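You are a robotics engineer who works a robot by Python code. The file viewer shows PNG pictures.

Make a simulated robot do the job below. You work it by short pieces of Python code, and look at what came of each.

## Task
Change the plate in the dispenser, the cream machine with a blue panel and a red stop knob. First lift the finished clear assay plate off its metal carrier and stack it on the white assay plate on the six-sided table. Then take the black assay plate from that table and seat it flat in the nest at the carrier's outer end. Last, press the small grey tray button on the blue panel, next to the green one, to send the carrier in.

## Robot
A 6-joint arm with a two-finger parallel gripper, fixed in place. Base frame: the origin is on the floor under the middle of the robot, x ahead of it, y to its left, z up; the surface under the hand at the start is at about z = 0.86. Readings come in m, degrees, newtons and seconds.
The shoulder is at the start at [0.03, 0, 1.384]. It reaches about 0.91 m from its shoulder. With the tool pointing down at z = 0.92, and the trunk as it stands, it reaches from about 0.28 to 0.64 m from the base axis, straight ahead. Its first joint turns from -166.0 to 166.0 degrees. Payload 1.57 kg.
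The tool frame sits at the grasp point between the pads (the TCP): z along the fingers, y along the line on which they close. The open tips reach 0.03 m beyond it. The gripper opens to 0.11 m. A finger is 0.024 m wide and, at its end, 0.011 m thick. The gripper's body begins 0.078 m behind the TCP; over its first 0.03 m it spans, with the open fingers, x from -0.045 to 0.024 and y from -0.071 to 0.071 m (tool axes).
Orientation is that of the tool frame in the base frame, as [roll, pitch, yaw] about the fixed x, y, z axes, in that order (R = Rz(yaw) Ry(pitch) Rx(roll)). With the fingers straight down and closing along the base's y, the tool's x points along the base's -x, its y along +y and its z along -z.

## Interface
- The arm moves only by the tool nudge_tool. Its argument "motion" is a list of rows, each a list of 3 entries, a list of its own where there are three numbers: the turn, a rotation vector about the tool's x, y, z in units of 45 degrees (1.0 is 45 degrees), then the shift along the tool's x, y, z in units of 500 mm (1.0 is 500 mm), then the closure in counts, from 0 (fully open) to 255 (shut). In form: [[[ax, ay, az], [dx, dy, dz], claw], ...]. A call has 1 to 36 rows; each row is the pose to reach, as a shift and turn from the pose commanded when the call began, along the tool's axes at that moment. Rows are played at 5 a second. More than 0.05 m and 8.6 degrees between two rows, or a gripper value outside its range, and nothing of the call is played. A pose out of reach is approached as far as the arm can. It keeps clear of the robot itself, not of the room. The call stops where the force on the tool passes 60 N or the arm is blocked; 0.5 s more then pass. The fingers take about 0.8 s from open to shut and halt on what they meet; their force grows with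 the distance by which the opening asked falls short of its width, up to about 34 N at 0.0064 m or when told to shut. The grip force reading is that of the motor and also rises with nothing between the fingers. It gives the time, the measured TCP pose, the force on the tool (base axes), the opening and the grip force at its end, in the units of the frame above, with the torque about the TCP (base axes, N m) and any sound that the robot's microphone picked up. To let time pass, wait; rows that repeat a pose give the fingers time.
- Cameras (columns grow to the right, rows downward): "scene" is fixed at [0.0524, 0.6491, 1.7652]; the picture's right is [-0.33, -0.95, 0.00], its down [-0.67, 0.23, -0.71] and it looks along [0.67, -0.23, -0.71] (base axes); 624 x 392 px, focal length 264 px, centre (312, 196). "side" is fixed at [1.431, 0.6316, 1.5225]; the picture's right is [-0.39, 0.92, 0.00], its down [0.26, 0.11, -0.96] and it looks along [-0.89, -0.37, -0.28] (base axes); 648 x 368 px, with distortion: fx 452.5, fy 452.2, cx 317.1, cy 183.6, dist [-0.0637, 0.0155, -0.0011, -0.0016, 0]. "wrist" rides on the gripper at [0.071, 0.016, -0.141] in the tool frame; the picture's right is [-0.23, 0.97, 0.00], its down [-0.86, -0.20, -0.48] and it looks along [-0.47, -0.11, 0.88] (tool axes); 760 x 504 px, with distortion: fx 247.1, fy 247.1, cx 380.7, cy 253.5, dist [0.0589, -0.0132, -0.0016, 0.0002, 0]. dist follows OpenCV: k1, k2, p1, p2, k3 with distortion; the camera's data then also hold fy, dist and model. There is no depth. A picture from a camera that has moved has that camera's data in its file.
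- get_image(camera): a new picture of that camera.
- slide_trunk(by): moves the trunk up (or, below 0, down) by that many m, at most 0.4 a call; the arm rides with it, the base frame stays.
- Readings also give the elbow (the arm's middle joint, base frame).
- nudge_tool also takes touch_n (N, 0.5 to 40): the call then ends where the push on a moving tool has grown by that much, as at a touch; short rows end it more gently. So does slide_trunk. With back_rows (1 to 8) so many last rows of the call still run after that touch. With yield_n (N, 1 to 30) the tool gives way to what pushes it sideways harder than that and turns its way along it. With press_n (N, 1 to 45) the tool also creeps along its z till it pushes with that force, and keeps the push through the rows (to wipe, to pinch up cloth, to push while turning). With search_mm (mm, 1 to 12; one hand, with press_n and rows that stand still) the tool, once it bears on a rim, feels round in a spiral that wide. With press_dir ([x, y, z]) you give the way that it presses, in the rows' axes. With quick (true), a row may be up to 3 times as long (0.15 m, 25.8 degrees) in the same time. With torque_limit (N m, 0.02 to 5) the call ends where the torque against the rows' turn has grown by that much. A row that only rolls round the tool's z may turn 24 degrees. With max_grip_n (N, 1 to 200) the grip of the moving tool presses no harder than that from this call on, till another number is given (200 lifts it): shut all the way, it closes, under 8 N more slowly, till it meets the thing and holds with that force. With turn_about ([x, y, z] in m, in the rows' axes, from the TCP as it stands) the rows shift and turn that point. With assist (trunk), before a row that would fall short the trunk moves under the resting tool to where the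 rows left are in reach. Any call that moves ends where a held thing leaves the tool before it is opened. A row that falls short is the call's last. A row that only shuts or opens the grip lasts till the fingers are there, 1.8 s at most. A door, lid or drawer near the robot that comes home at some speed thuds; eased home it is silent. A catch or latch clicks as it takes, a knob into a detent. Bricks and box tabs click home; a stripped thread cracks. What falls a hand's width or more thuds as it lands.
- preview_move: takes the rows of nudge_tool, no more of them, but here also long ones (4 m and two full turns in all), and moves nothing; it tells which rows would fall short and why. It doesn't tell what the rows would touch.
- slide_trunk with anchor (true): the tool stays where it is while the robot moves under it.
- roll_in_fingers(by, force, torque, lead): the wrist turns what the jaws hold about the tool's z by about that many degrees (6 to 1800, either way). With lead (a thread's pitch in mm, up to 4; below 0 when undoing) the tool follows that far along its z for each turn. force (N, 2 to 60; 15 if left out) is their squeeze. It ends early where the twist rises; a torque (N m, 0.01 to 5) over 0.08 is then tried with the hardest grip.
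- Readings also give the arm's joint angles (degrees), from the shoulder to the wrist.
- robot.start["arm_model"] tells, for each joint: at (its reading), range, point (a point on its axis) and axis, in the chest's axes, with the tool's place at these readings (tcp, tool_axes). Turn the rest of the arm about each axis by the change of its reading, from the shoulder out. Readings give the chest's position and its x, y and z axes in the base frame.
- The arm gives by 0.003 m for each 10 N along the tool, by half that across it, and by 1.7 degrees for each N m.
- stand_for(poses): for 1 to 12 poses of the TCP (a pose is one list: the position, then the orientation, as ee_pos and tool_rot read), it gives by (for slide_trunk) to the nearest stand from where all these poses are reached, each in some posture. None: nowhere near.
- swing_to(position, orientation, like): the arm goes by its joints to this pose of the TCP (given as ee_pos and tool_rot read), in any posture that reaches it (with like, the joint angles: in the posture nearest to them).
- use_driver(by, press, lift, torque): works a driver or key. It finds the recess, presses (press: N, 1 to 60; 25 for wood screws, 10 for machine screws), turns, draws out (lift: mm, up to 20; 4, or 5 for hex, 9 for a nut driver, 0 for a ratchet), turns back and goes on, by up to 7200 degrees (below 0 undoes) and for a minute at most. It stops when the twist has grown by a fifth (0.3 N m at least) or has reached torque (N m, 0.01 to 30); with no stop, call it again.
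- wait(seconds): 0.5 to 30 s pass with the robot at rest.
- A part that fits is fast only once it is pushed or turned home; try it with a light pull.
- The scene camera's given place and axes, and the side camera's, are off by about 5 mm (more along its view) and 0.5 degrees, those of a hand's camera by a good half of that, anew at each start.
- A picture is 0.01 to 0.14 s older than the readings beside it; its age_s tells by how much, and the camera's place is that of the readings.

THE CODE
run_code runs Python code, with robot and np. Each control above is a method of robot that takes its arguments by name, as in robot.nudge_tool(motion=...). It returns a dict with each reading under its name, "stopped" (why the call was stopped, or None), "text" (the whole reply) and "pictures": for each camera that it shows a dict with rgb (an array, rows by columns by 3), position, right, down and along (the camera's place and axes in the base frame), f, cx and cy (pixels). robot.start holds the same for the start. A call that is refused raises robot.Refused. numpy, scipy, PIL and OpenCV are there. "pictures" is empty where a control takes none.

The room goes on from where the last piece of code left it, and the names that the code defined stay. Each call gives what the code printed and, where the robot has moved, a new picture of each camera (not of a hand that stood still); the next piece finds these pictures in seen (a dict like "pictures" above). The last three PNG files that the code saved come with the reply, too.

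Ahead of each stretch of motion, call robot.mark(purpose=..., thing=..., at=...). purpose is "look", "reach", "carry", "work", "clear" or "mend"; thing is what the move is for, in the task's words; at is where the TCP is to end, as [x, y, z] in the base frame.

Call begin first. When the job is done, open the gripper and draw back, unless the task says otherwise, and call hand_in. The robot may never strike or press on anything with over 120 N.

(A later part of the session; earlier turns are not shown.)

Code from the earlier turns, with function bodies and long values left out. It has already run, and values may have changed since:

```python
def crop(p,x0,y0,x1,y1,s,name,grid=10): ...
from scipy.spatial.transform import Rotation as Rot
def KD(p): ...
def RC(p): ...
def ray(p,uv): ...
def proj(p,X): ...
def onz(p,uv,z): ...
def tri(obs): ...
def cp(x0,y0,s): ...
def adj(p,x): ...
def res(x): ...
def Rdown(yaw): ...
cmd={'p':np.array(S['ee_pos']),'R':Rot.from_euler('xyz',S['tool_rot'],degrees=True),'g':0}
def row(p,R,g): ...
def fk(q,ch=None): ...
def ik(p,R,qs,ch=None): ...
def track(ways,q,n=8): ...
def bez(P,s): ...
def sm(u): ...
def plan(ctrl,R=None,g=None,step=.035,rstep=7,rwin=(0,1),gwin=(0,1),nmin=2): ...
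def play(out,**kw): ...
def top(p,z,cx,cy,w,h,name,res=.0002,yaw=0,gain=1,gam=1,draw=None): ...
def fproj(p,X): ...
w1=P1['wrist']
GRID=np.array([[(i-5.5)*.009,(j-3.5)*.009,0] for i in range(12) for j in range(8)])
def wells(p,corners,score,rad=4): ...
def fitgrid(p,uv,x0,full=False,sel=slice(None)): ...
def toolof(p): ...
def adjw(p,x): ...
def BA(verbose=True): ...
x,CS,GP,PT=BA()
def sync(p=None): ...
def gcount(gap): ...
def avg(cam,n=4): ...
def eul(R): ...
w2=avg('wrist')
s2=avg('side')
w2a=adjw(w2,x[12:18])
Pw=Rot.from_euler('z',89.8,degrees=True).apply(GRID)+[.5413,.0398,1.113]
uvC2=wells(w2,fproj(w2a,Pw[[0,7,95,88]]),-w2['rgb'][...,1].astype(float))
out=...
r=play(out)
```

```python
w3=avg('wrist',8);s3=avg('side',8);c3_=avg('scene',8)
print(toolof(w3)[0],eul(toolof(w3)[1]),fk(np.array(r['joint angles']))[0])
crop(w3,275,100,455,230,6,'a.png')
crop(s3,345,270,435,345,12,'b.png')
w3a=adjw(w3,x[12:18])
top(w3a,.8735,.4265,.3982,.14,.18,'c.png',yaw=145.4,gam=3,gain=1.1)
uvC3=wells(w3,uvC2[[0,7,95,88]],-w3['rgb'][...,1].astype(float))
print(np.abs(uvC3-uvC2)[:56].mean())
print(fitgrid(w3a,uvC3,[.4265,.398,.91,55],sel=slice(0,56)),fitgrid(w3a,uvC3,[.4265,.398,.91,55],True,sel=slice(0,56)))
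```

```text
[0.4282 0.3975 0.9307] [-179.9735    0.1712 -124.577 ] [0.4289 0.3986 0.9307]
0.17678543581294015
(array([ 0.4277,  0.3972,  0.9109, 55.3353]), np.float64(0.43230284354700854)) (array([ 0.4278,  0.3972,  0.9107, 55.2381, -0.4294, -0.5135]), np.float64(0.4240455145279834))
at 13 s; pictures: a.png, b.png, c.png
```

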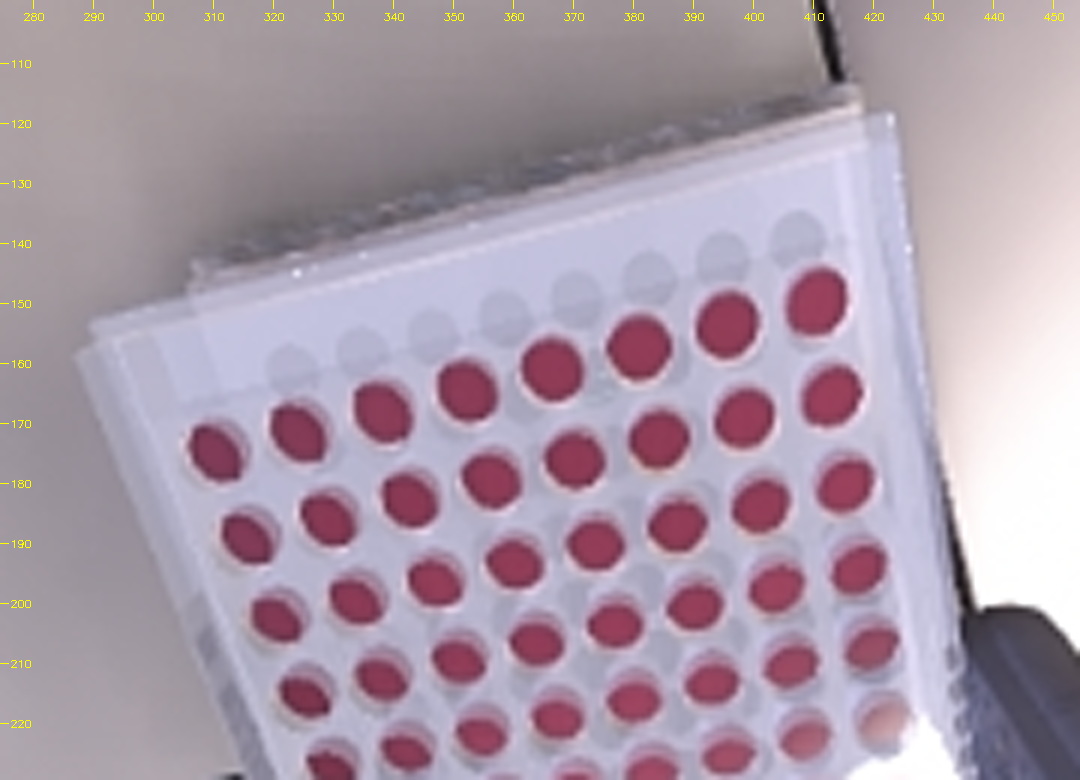

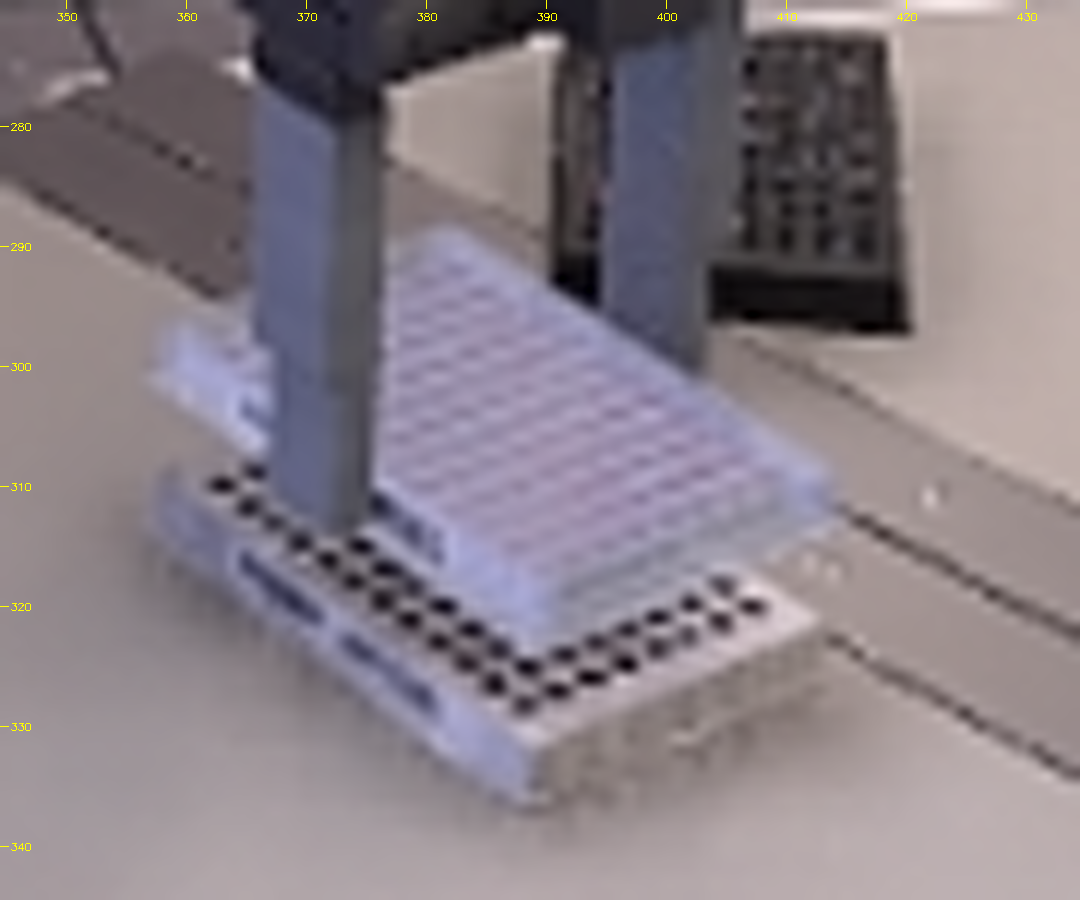

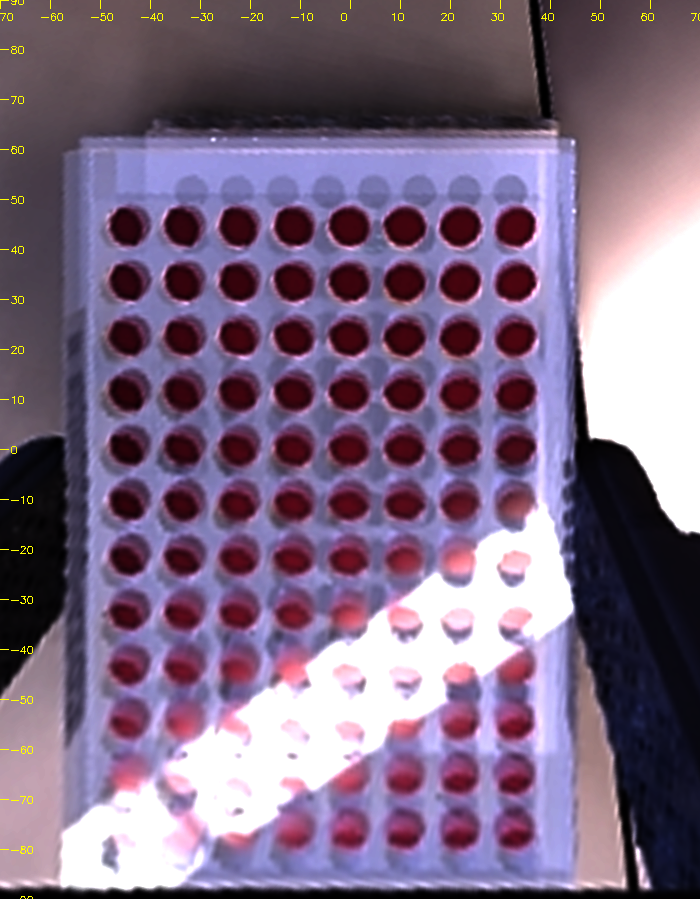

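```python
a=cp(275,100,6)
uvW3=np.array([a(291.5,371),a(361,353),a(433,336),a(504,318),a(576,299),a(649,279),a(722,259),a(797,239)])
Xw=np.array([onz(w3a,u,.8742) for u in uvW3])
d=np.polyfit(np.arange(8),Xw[:,:2],1)[0];yw=np.degrees(np.arctan2(d[1],d[0]))-90
cw=Xw.mean(0)[:2]+.0495*np.array([np.cos(np.radians(yw)),np.sin(np.radians(yw))])
h,_=fitgrid(w3a,uvC2,[.4265,.398,.91,55],sel=slice(0,56))
print(np.linalg.norm(d),yw,cw,h)
sync(w3)
dxy=cw-h[:2];dy=yw-h[3];print(dxy,dy)
assert np.linalg.norm(dxy)<.005 and abs(dy)<.8
pt=cmd['p']+np.r_[dxy,0];Rt=Rot.from_euler('z',dy,degrees=True)*cmd['R']
robot.mark(purpose='carry',thing='clear assay plate',at=[float(pt[0]),float(pt[1]),.907])
z0=cmd['p'][2]
out=[(cmd['p']+np.r_[dxy*f,-dz],Rt,255) for f,dz in [(.4,.004),(.8,.009),(1,.014),(1,.018),(1,.020),(1,.0215),(1,.023),(1,.0245),(1,.026),(1,.0275),(1,.029),(1,.0305)]]
r=play(out,touch_n=3)
```

```text
0.009090863361446279 55.532756595891385 [0.4249 0.3963] [ 0.4277  0.3972  0.9111 55.3329]
sync by [ 0.0017 -0.0007 -0.0013] [ 0.1259 -0.119   0.023 ]
[-0.0028 -0.0009] 0.19988925396466328
stopped in row 10: the force on the tool changed by as much as was asked; the commanded pose now lies on the row's line, as far along as the tool got | clock: 15.2
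ee_pos: [0.4261, 0.3983, 0.9077]
tool_rot: [-180.0, 0.3, -124.7]
contact_force: [0.0, -0.1, 0.5]
wrist_torque: [0.08, 0.04, -0.02]
finger_gap: 0.0806
gripper_force: 19.6
joint angles: [-45.2, 83.5, 0.0, 60.8, -10.7, 41.1, -20.7]
elbow: [0.2734, 0.2449, 1.3893]
joints allow a turn about the tool's z of: [190.0, -150.0]
trunk travel left (down, up): [-0.377, 0.213]
chest position: [0.0002, 0.0005, 1.3839]
chest axes: [[1.0, 0.0, 0.0001], [0.0, 1.0, 0.0], [-0.0001, 0.0, 1.0]]
stopped in row 10: the force on the tool changed by as much as was asked; the commanded pose now lies on the row's line, as far along as the tool got
at 15 s; pictures: scene, wrist, side
```

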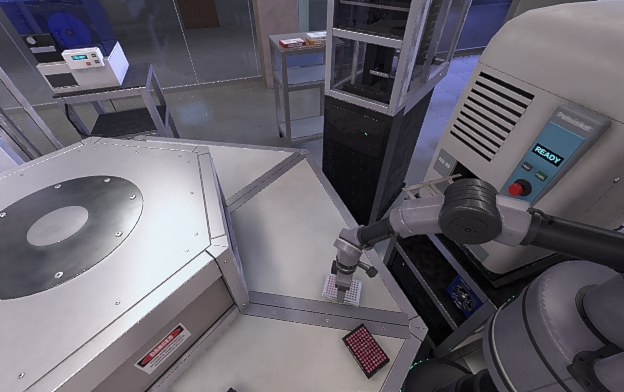

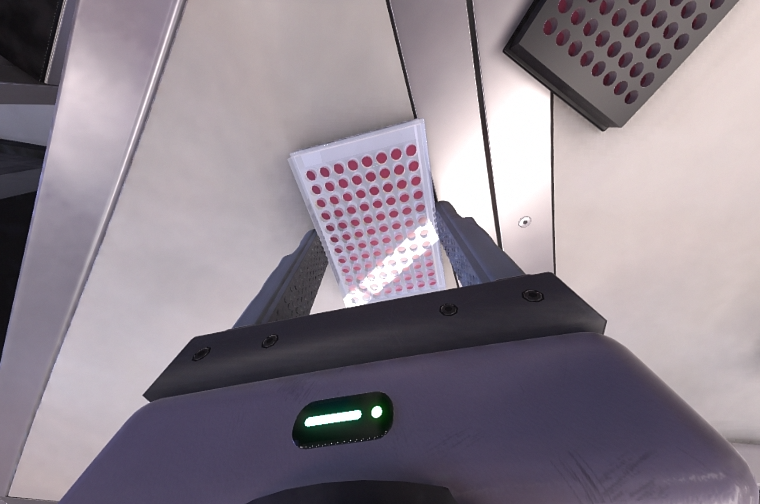

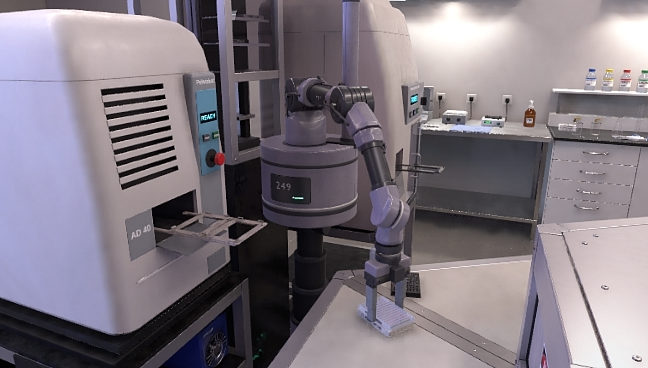

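```python
w4=avg('wrist',8);s4=avg('side',8)
print(toolof(w4)[0],eul(toolof(w4)[1]),fk(np.array(r['joint angles']))[0])
crop(w4,275,100,455,230,6,'a.png')
crop(s4,345,270,435,345,12,'b.png')
w4a=adjw(w4,x[12:18])
Bc=np.mean([PT['B%d'%i] for i in range(4)],0);d=PT['B0']-PT['B1']+PT['B3']-PT['B2'];By=np.degrees(np.arctan2(d[1],d[0]));print(Bc,By)
top(w3a,.874,Bc[0],Bc[1],.16,.12,'c.png',yaw=By,gam=.7,draw=[(.1238,.0815),(.099,.063)])
```

```text
[0.4253 0.3985 0.9074] [ 179.9107    0.3014 -124.5465] [0.4257 0.3984 0.9075]
[0.2302 0.4089 0.8734] 12.389043654521217
at 15 s; pictures: a.png, b.png, c.png
```

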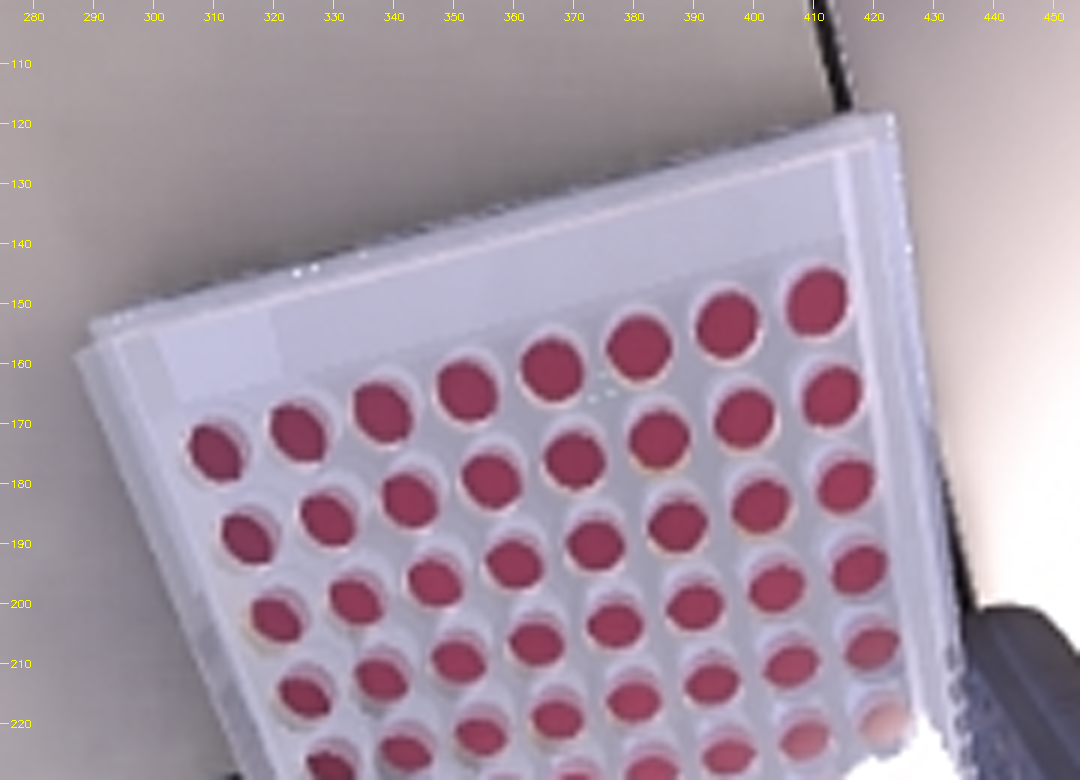

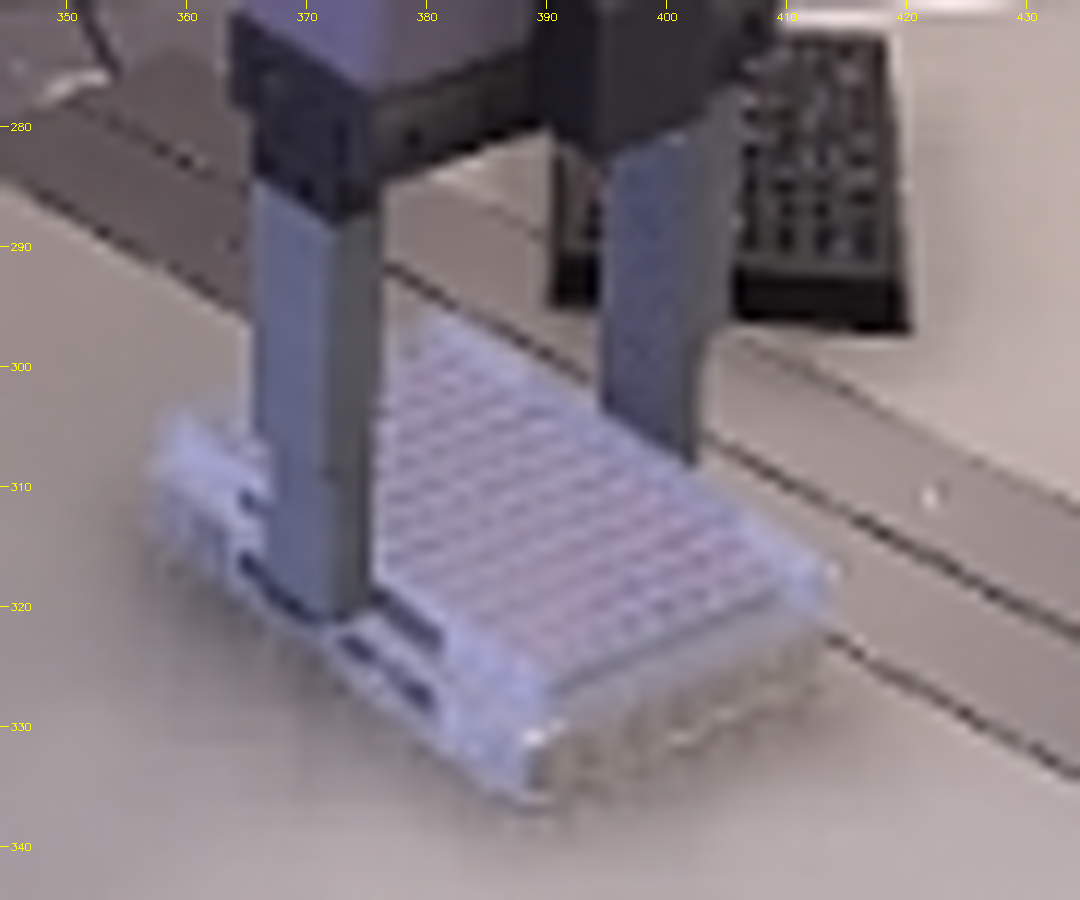

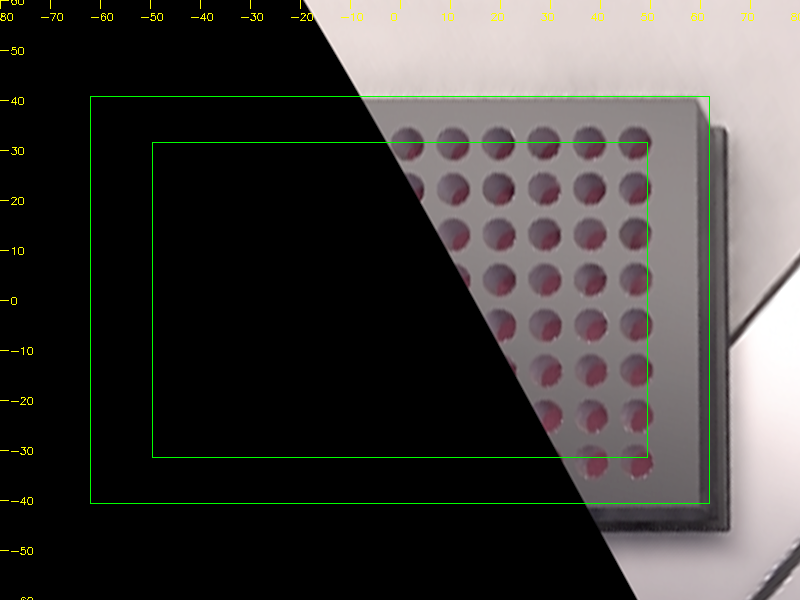

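```python
cmd['p']=np.array([.4257,.3984,.9075]);cmd['R']=Rot.from_euler('xyz',[179.95,.3,-124.6],degrees=True)
robot.mark(purpose='clear',thing='clear assay plate',at=[.4257,.3984,.9075])
r=play([(cmd['p'],cmd['R'],gcount(.103))])
assert r['finger_gap']>.095
robot.mark(purpose='reach',thing='black assay plate',at=[.229,.4087,.894])
out=plan([[.4257,.3984,.97],[.4257,.3984,1.0],[.229,.4087,1.01],[.229,.4087,.935]],Rdown(192.6),step=.028,rwin=(.15,.95))
print(np.array([o[0] for o in out]))
r=play(out)
```

```text
None | clock: 16.0
ee_pos: [0.4228, 0.3981, 0.9078]
tool_rot: [-180.0, 0.3, -124.7]
contact_force: [0.3, 0.1, -0.1]
mean force: [0.3, 0.26, 0.27]
wrist_torque: [-0.01, 0.0, -0.01]
finger_gap: 0.1034
gripper_force: 0.0
joint angles: [-45.2, 83.3, 0.0, 61.3, -10.6, 40.7, -20.6]
elbow: [0.2741, 0.245, 1.3895]
joints allow a turn about the tool's z of: [190.0, -150.0]
trunk travel left (down, up): [-0.377, 0.213]
chest position: [0.0003, 0.0005, 1.3839]
chest axes: [[1.0, 0.0, 0.0], [0.0, 1.0, 0.0], [0.0, 0.0, 1.0]]
[[0.4257 0.3984 0.9121]
 [0.4255 0.3984 0.9234]
 [0.4233 0.3985 0.9411]
 [0.4131 0.3991 0.9616]
 [0.3948 0.4    0.9755]
 [0.3731 0.4012 0.9833]
 [0.3503 0.4023 0.9871]
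 [0.3272 0.4036 0.988 ]
 [0.3041 0.4048 0.9864]
 [0.2814 0.406  0.9821]
 [0.2597 0.4071 0.9744]
 [0.2406 0.4081 0.9615]
 [0.2314 0.4086 0.9479]
 [0.2291 0.4087 0.9383]
 [0.229  0.4087 0.935 ]]
None | clock: 19.5
ee_pos: [0.2288, 0.4068, 0.9343]
tool_rot: [-179.3, -0.1, -167.2]
contact_force: [0.1, -0.9, -0.3]
wrist_torque: [-0.01, 0.0, -0.02]
finger_gap: 0.1034
gripper_force: 0.2
joint angles: [-64.2, 69.1, 0.0, 95.1, -5.6, 18.9, 47.5]
elbow: [0.1723, 0.2988, 1.4715]
joints allow a turn about the tool's z of: [120.0, -220.0]
trunk travel left (down, up): [-0.377, 0.213]
chest position: [0.0003, 0.0006, 1.3839]
chest axes: [[1.0, 0.0, 0.0], [0.0, 1.0, -0.0001], [0.0, 0.0001, 1.0]]
at 19 s; pictures: scene, wrist, side
```

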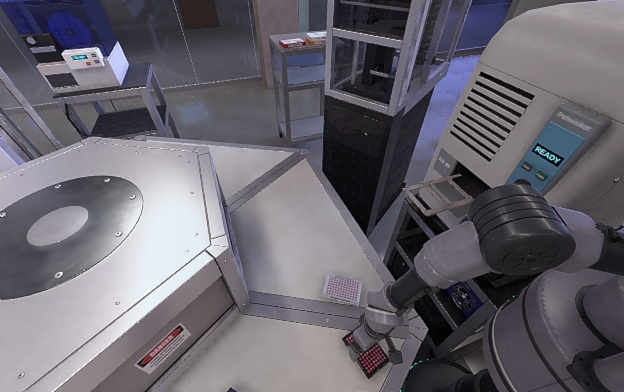

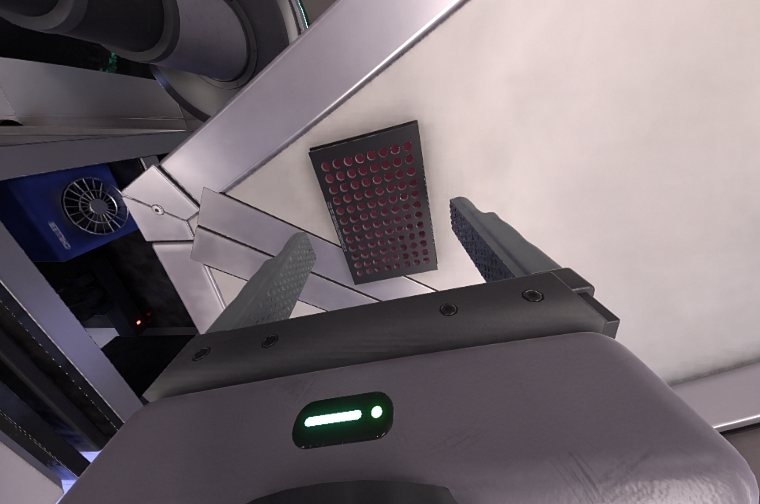

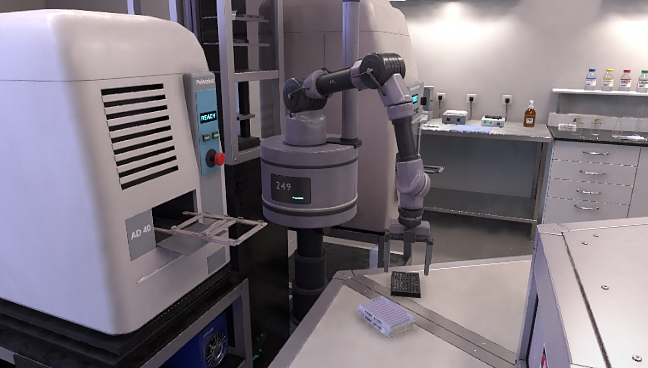

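```python
w5=avg('wrist',8);s5=avg('side',8);c5=avg('scene',8)
print(toolof(w5)[0],eul(toolof(w5)[1]),fk(np.array(r['joint angles']))[0],fk(np.array(r['joint angles']))[1].as_euler('xyz',degrees=True))
w5a=adjw(w5,x[12:18])
top(w5a,.874,.229,.4087,.16,.12,'a.png',res=.00015,yaw=12.6,gam=.6)
crop(s5,345,270,435,345,12,'b.png')
crop(c5,310,260,380,320,14,'c.png')
```

```text
[0.2289 0.4081 0.9349] [-179.5215   -0.1285 -167.1405] [0.2282 0.4076 0.9344] [-179.4241   -0.1533 -167.2443]
at 19 s; pictures: a.png, b.png, c.png
```

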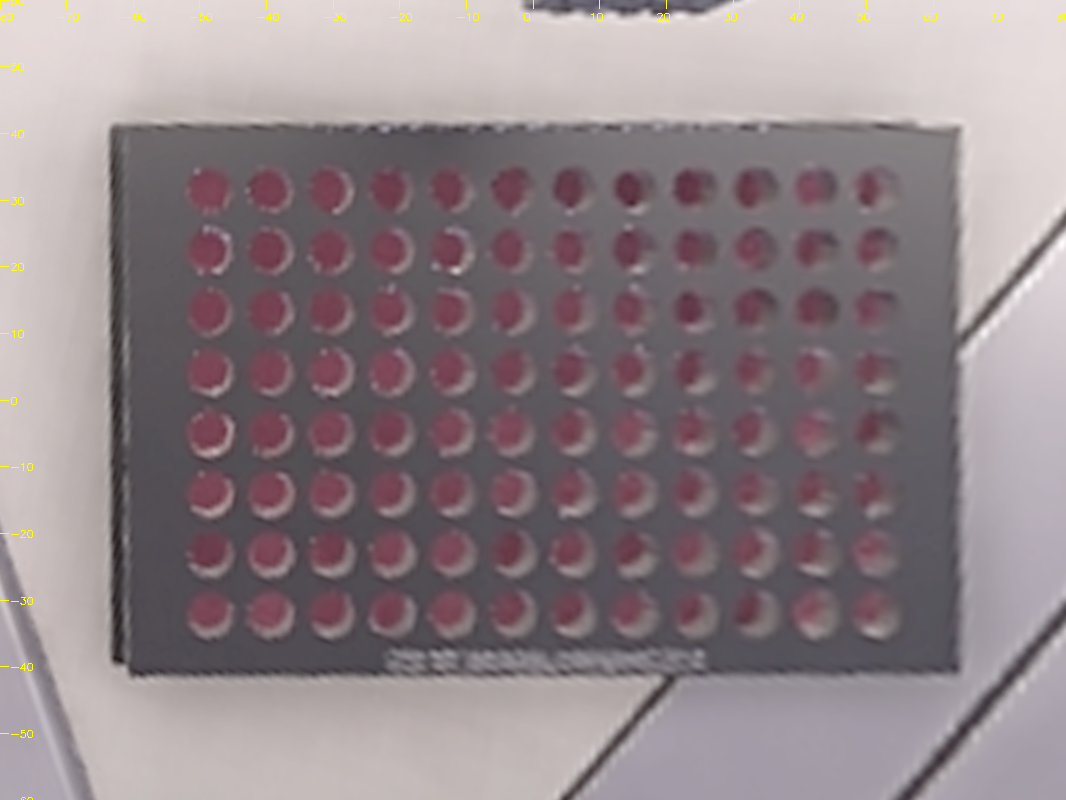

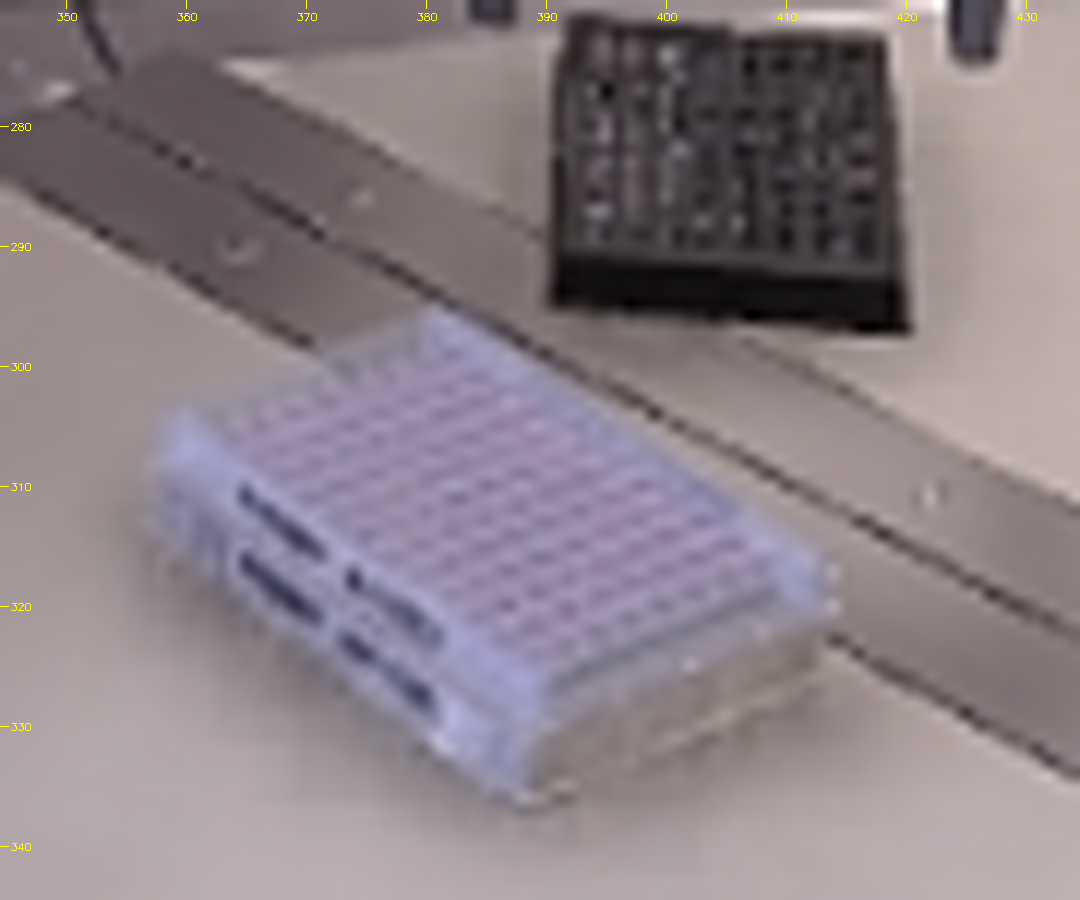

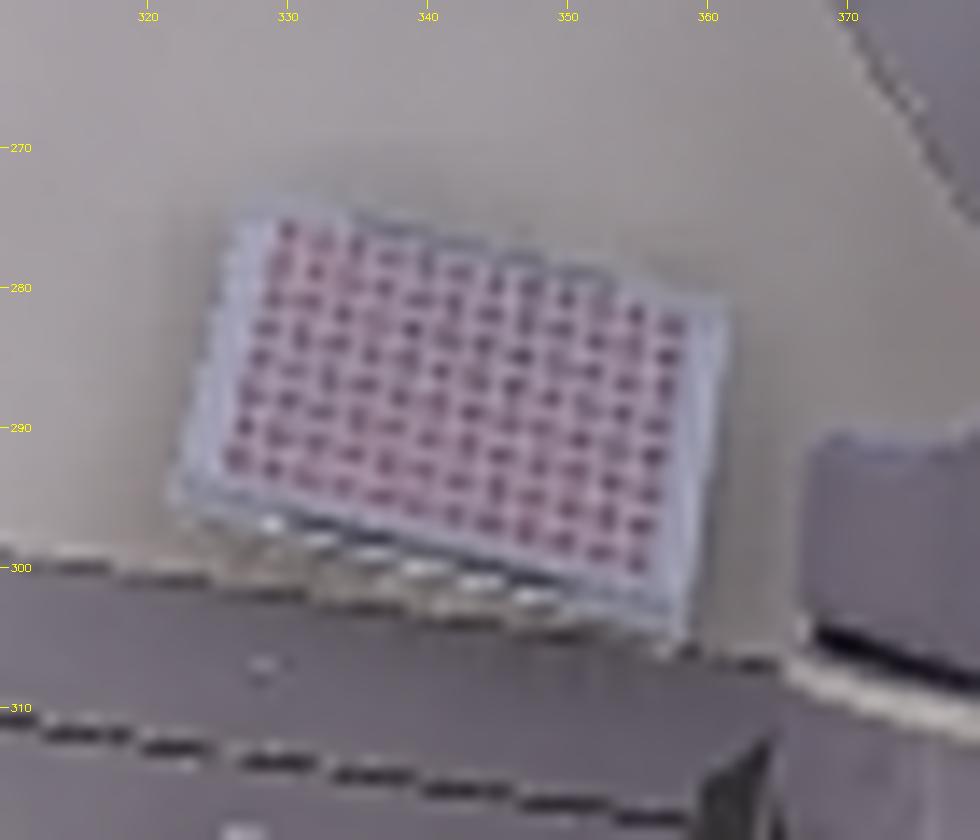

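```python
sync(w5)
robot.mark(purpose='reach',thing='black assay plate',at=[.2296,.4087,.8942])
r=play(plan([[.2296,.4087,.915],[.2296,.4087,.8942]],Rdown(192.7),step=.014))
if not r['stopped'] and abs(r['contact_force'][2])<3:
    r=play([(cmd['p'],cmd['R'],255)],max_grip_n=20)
w6=avg('wrist',8)
print(toolof(w6)[0],eul(toolof(w6)[1]),fk(np.array(r['joint angles']))[0],fk(np.array(r['joint angles']))[1].as_euler('xyz',degrees=True))
w6a=adjw(w6,x[12:18])
top(w6a,.8764,.2296,.4087,.16,.12,'a.png',res=.00015,yaw=12.7,gam=.6)
w1a=adjw(w1,x[12:18])
top(w1a,1.102,.541,.04,.17,.15,'b.png',res=.00015)
top(w2a,1.1036,.5398,.0406,.17,.15,'c.png',res=.00015)
```

```text
sync by [-0.0001 -0.0006 -0.0001] [-0.4951  0.0199  0.2601]
None | clock: 21.0
ee_pos: [0.229, 0.4086, 0.8957]
tool_rot: [-179.8, 0.2, -167.2]
contact_force: [0.4, 0.0, 0.8]
wrist_torque: [0.01, -0.04, 0.0]
finger_gap: 0.1034
gripper_force: 0.1
joint angles: [-64.1, 75.4, 0.0, 90.5, -4.9, 16.5, 47.8]
elbow: [0.18, 0.308, 1.4361]
joints allow a turn about the tool's z of: [120.0, -220.0]
trunk travel left (down, up): [-0.377, 0.213]
chest position: [0.0003, 0.0005, 1.3839]
chest axes: [[1.0, 0.0, 0.0], [0.0, 1.0, 0.0], [0.0, 0.0, 1.0]]
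None | clock: 22.3
ee_pos: [0.229, 0.4085, 0.8958]
tool_rot: [180.0, 0.2, -167.2]
contact_force: [0.1, -0.7, 0.6]
mean force: [-0.04, 0.03, 0.12]
wrist_torque: [0.02, 0.0, 0.02]
finger_gap: 0.0802
gripper_force: 19.2
joint angles: [-64.1, 75.3, 0.0, 90.8, -4.7, 15.9, 48.0]
elbow: [0.18, 0.308, 1.4361]
joints allow a turn about the tool's z of: [120.0, -220.0]
trunk travel left (down, up): [-0.377, 0.213]
chest position: [0.0003, 0.0005, 1.3839]
chest axes: [[1.0, 0.0, 0.0], [0.0, 1.0, 0.0], [0.0, 0.0, 1.0]]
[0.23   0.4075 0.8944] [ 179.8864    0.277  -167.0813] [0.2289 0.408  0.8939] [ 179.994     0.2222 -167.2042]
at 22 s; pictures: scene, wrist, side, a.png, b.png, c.png
```

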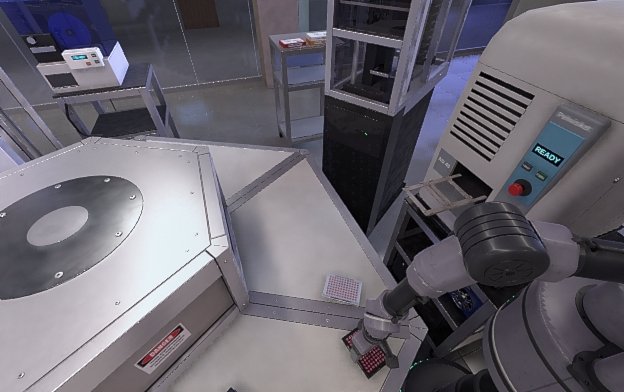

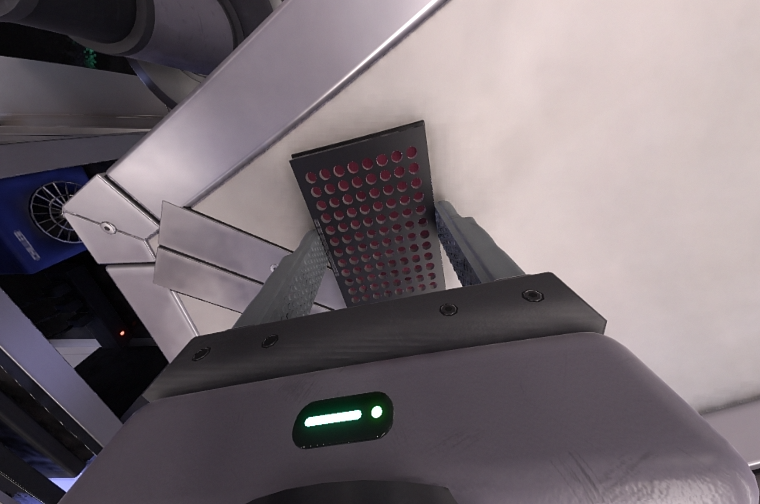

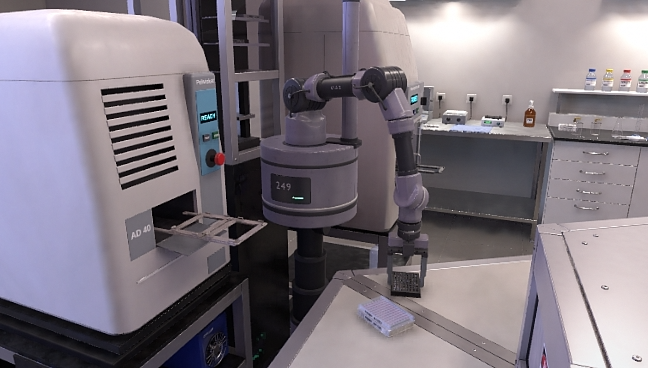

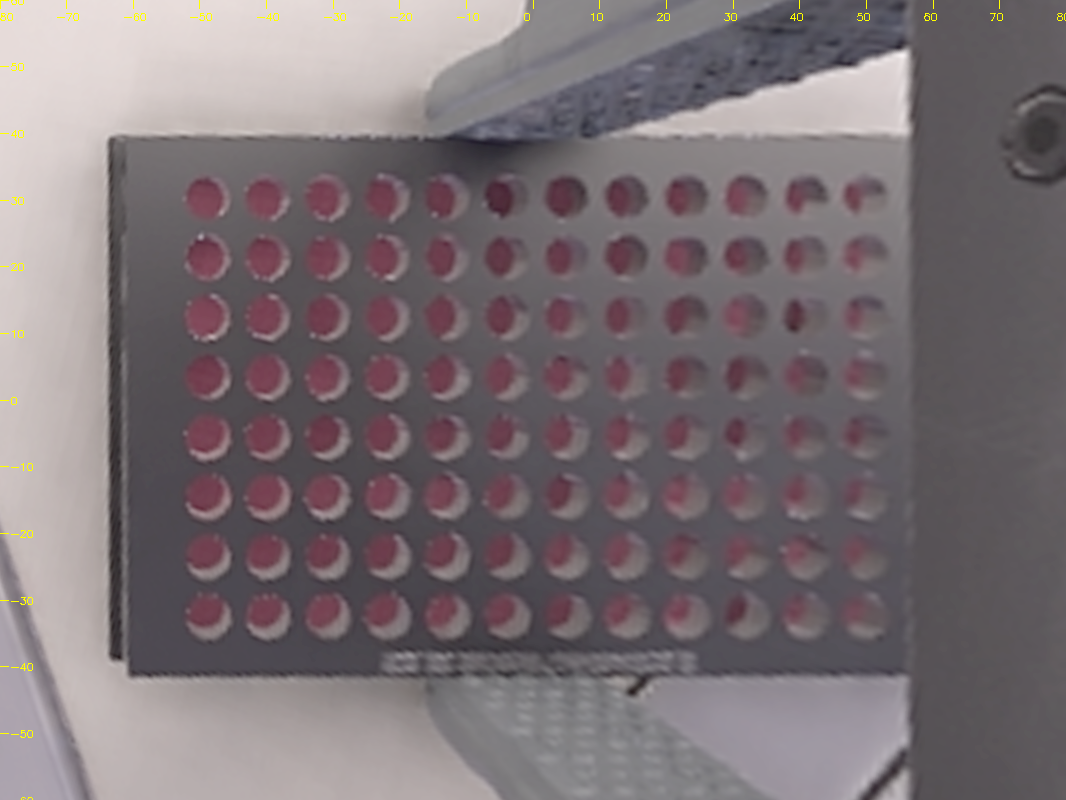

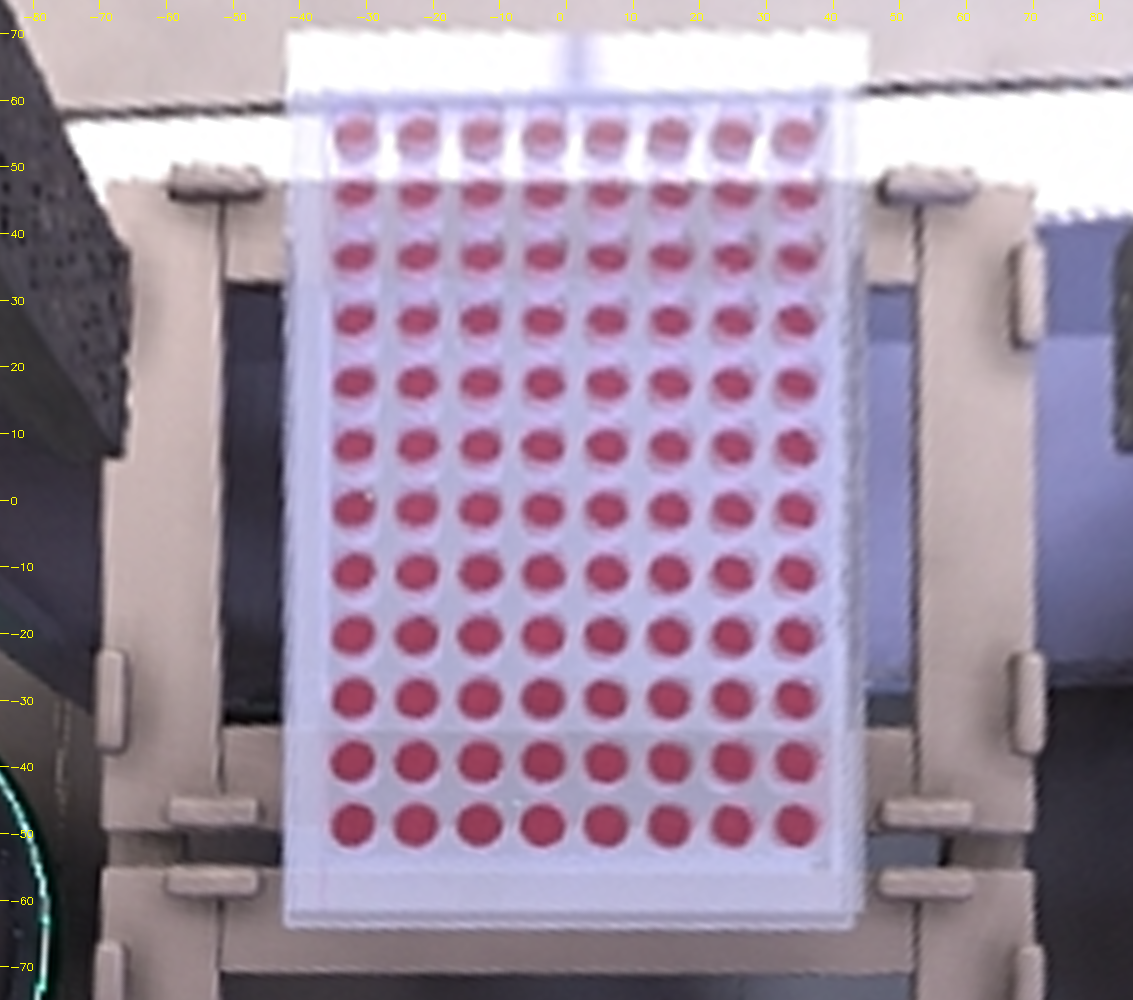

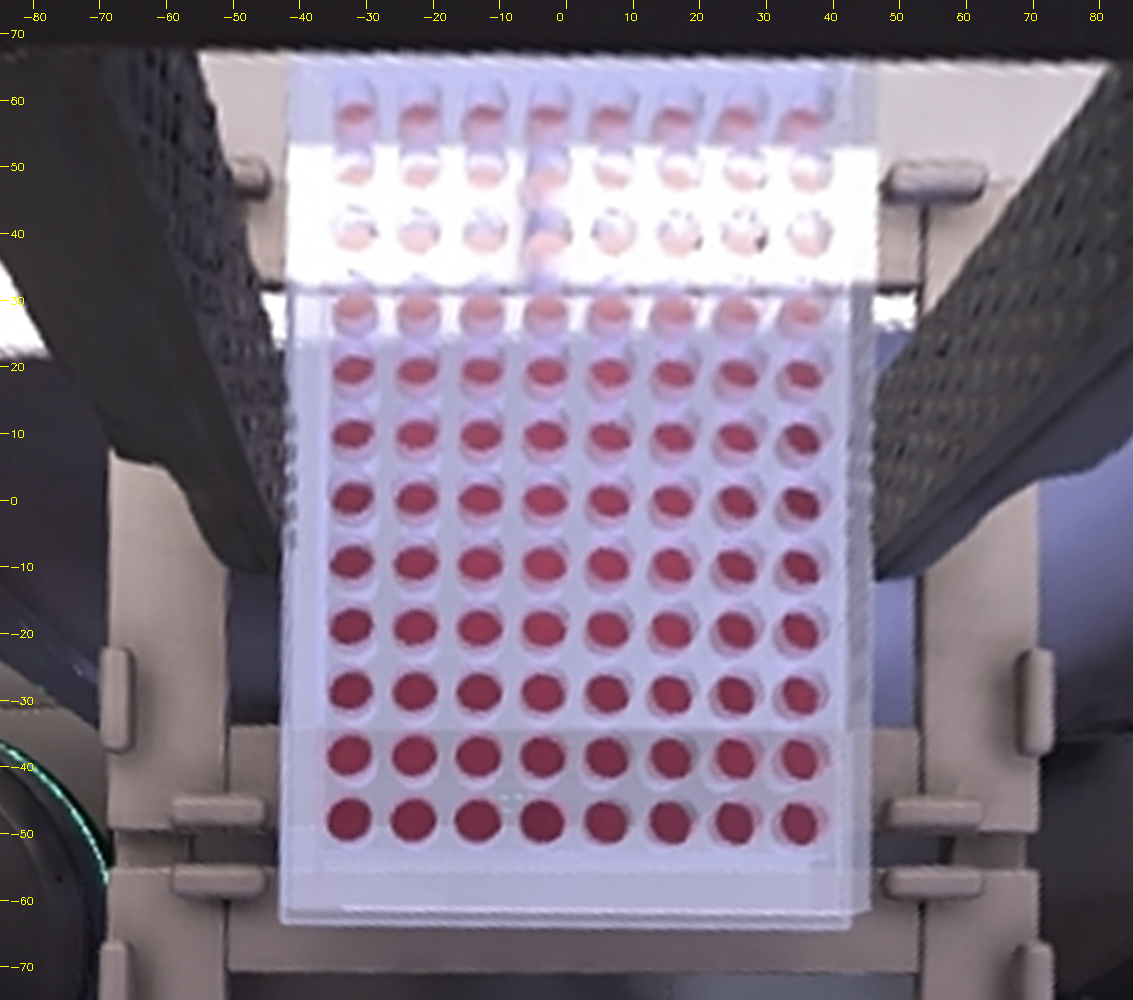

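```python
cmd['p']=np.array([.2293,.408,.8947]);cmd['R']=Rot.from_euler('xyz',[180,.1,-167.2],degrees=True)
out=plan([[.2293,.408,1.05],[.28,.36,1.24],[.5412,.0398,1.27],[.5412,.0398,1.21],[.5412,.0398,1.151]],Rdown(179.9),step=.028,rwin=(.1,.85))
print(len(out));print(np.array([o[0] for o in out])[8:])
robot.mark(purpose='carry',thing='black assay plate',at=[.5412,.0398,1.133])
r=play(out)
w7=avg('wrist',8);s7=avg('side',8)
print(toolof(w7)[0],eul(toolof(w7)[1]),fk(np.array(r['joint angles']))[0],fk(np.array(r['joint angles']))[1].as_euler('xyz',degrees=True))
w7a=adjw(w7,x[12:18])
top(w7a,1.102,.541,.04,.17,.15,'a.png',res=.00015)
crop(s7,190,190,280,255,12,'b.png')
```

```text
29
[[0.2728 0.3597 1.0813]
 [0.2849 0.3457 1.1011]
 [0.298  0.3306 1.1193]
 [0.312  0.3143 1.1359]
 [0.3266 0.2971 1.1509]
 [0.3419 0.2792 1.1644]
 [0.3575 0.2607 1.1764]
 [0.3736 0.2416 1.187 ]
 [0.39   0.2221 1.1961]
 [0.4067 0.2022 1.2039]
 [0.4236 0.182  1.2102]
 [0.4407 0.1615 1.215 ]
 [0.4579 0.1408 1.2181]
 [0.4751 0.12   1.2193]
 [0.4924 0.0991 1.2181]
 [0.5094 0.0785 1.2136]
 [0.5254 0.0591 1.2037]
 [0.5374 0.0444 1.1849]
 [0.5408 0.0402 1.1665]
 [0.5412 0.0398 1.1549]
 [0.5412 0.0398 1.151 ]]
None | clock: 28.6
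ee_pos: [0.5391, 0.0382, 1.1486]
tool_rot: [179.6, -0.2, 179.6]
contact_force: [0.2, 0.1, -0.3]
wrist_torque: [0.01, 0.0, 0.0]
finger_gap: 0.0801
gripper_force: 19.0
joint angles: [-4.1, 45.3, 0.0, 91.8, -12.7, 50.1, -9.0]
elbow: [0.2991, 0.0194, 1.5981]
joints allow a turn about the tool's z of: [180.0, -160.0]
trunk travel left (down, up): [-0.377, 0.213]
chest position: [0.0003, 0.0005, 1.3839]
chest axes: [[1.0, 0.0, 0.0], [0.0, 1.0, 0.0], [0.0, 0.0, 1.0]]
[0.5398 0.0382 1.1494] [179.6214  -0.2244 179.7734] [0.5404 0.0384 1.1491] [179.7017  -0.1386 179.6142]
at 29 s; pictures: scene, wrist, side, a.png, b.png
```

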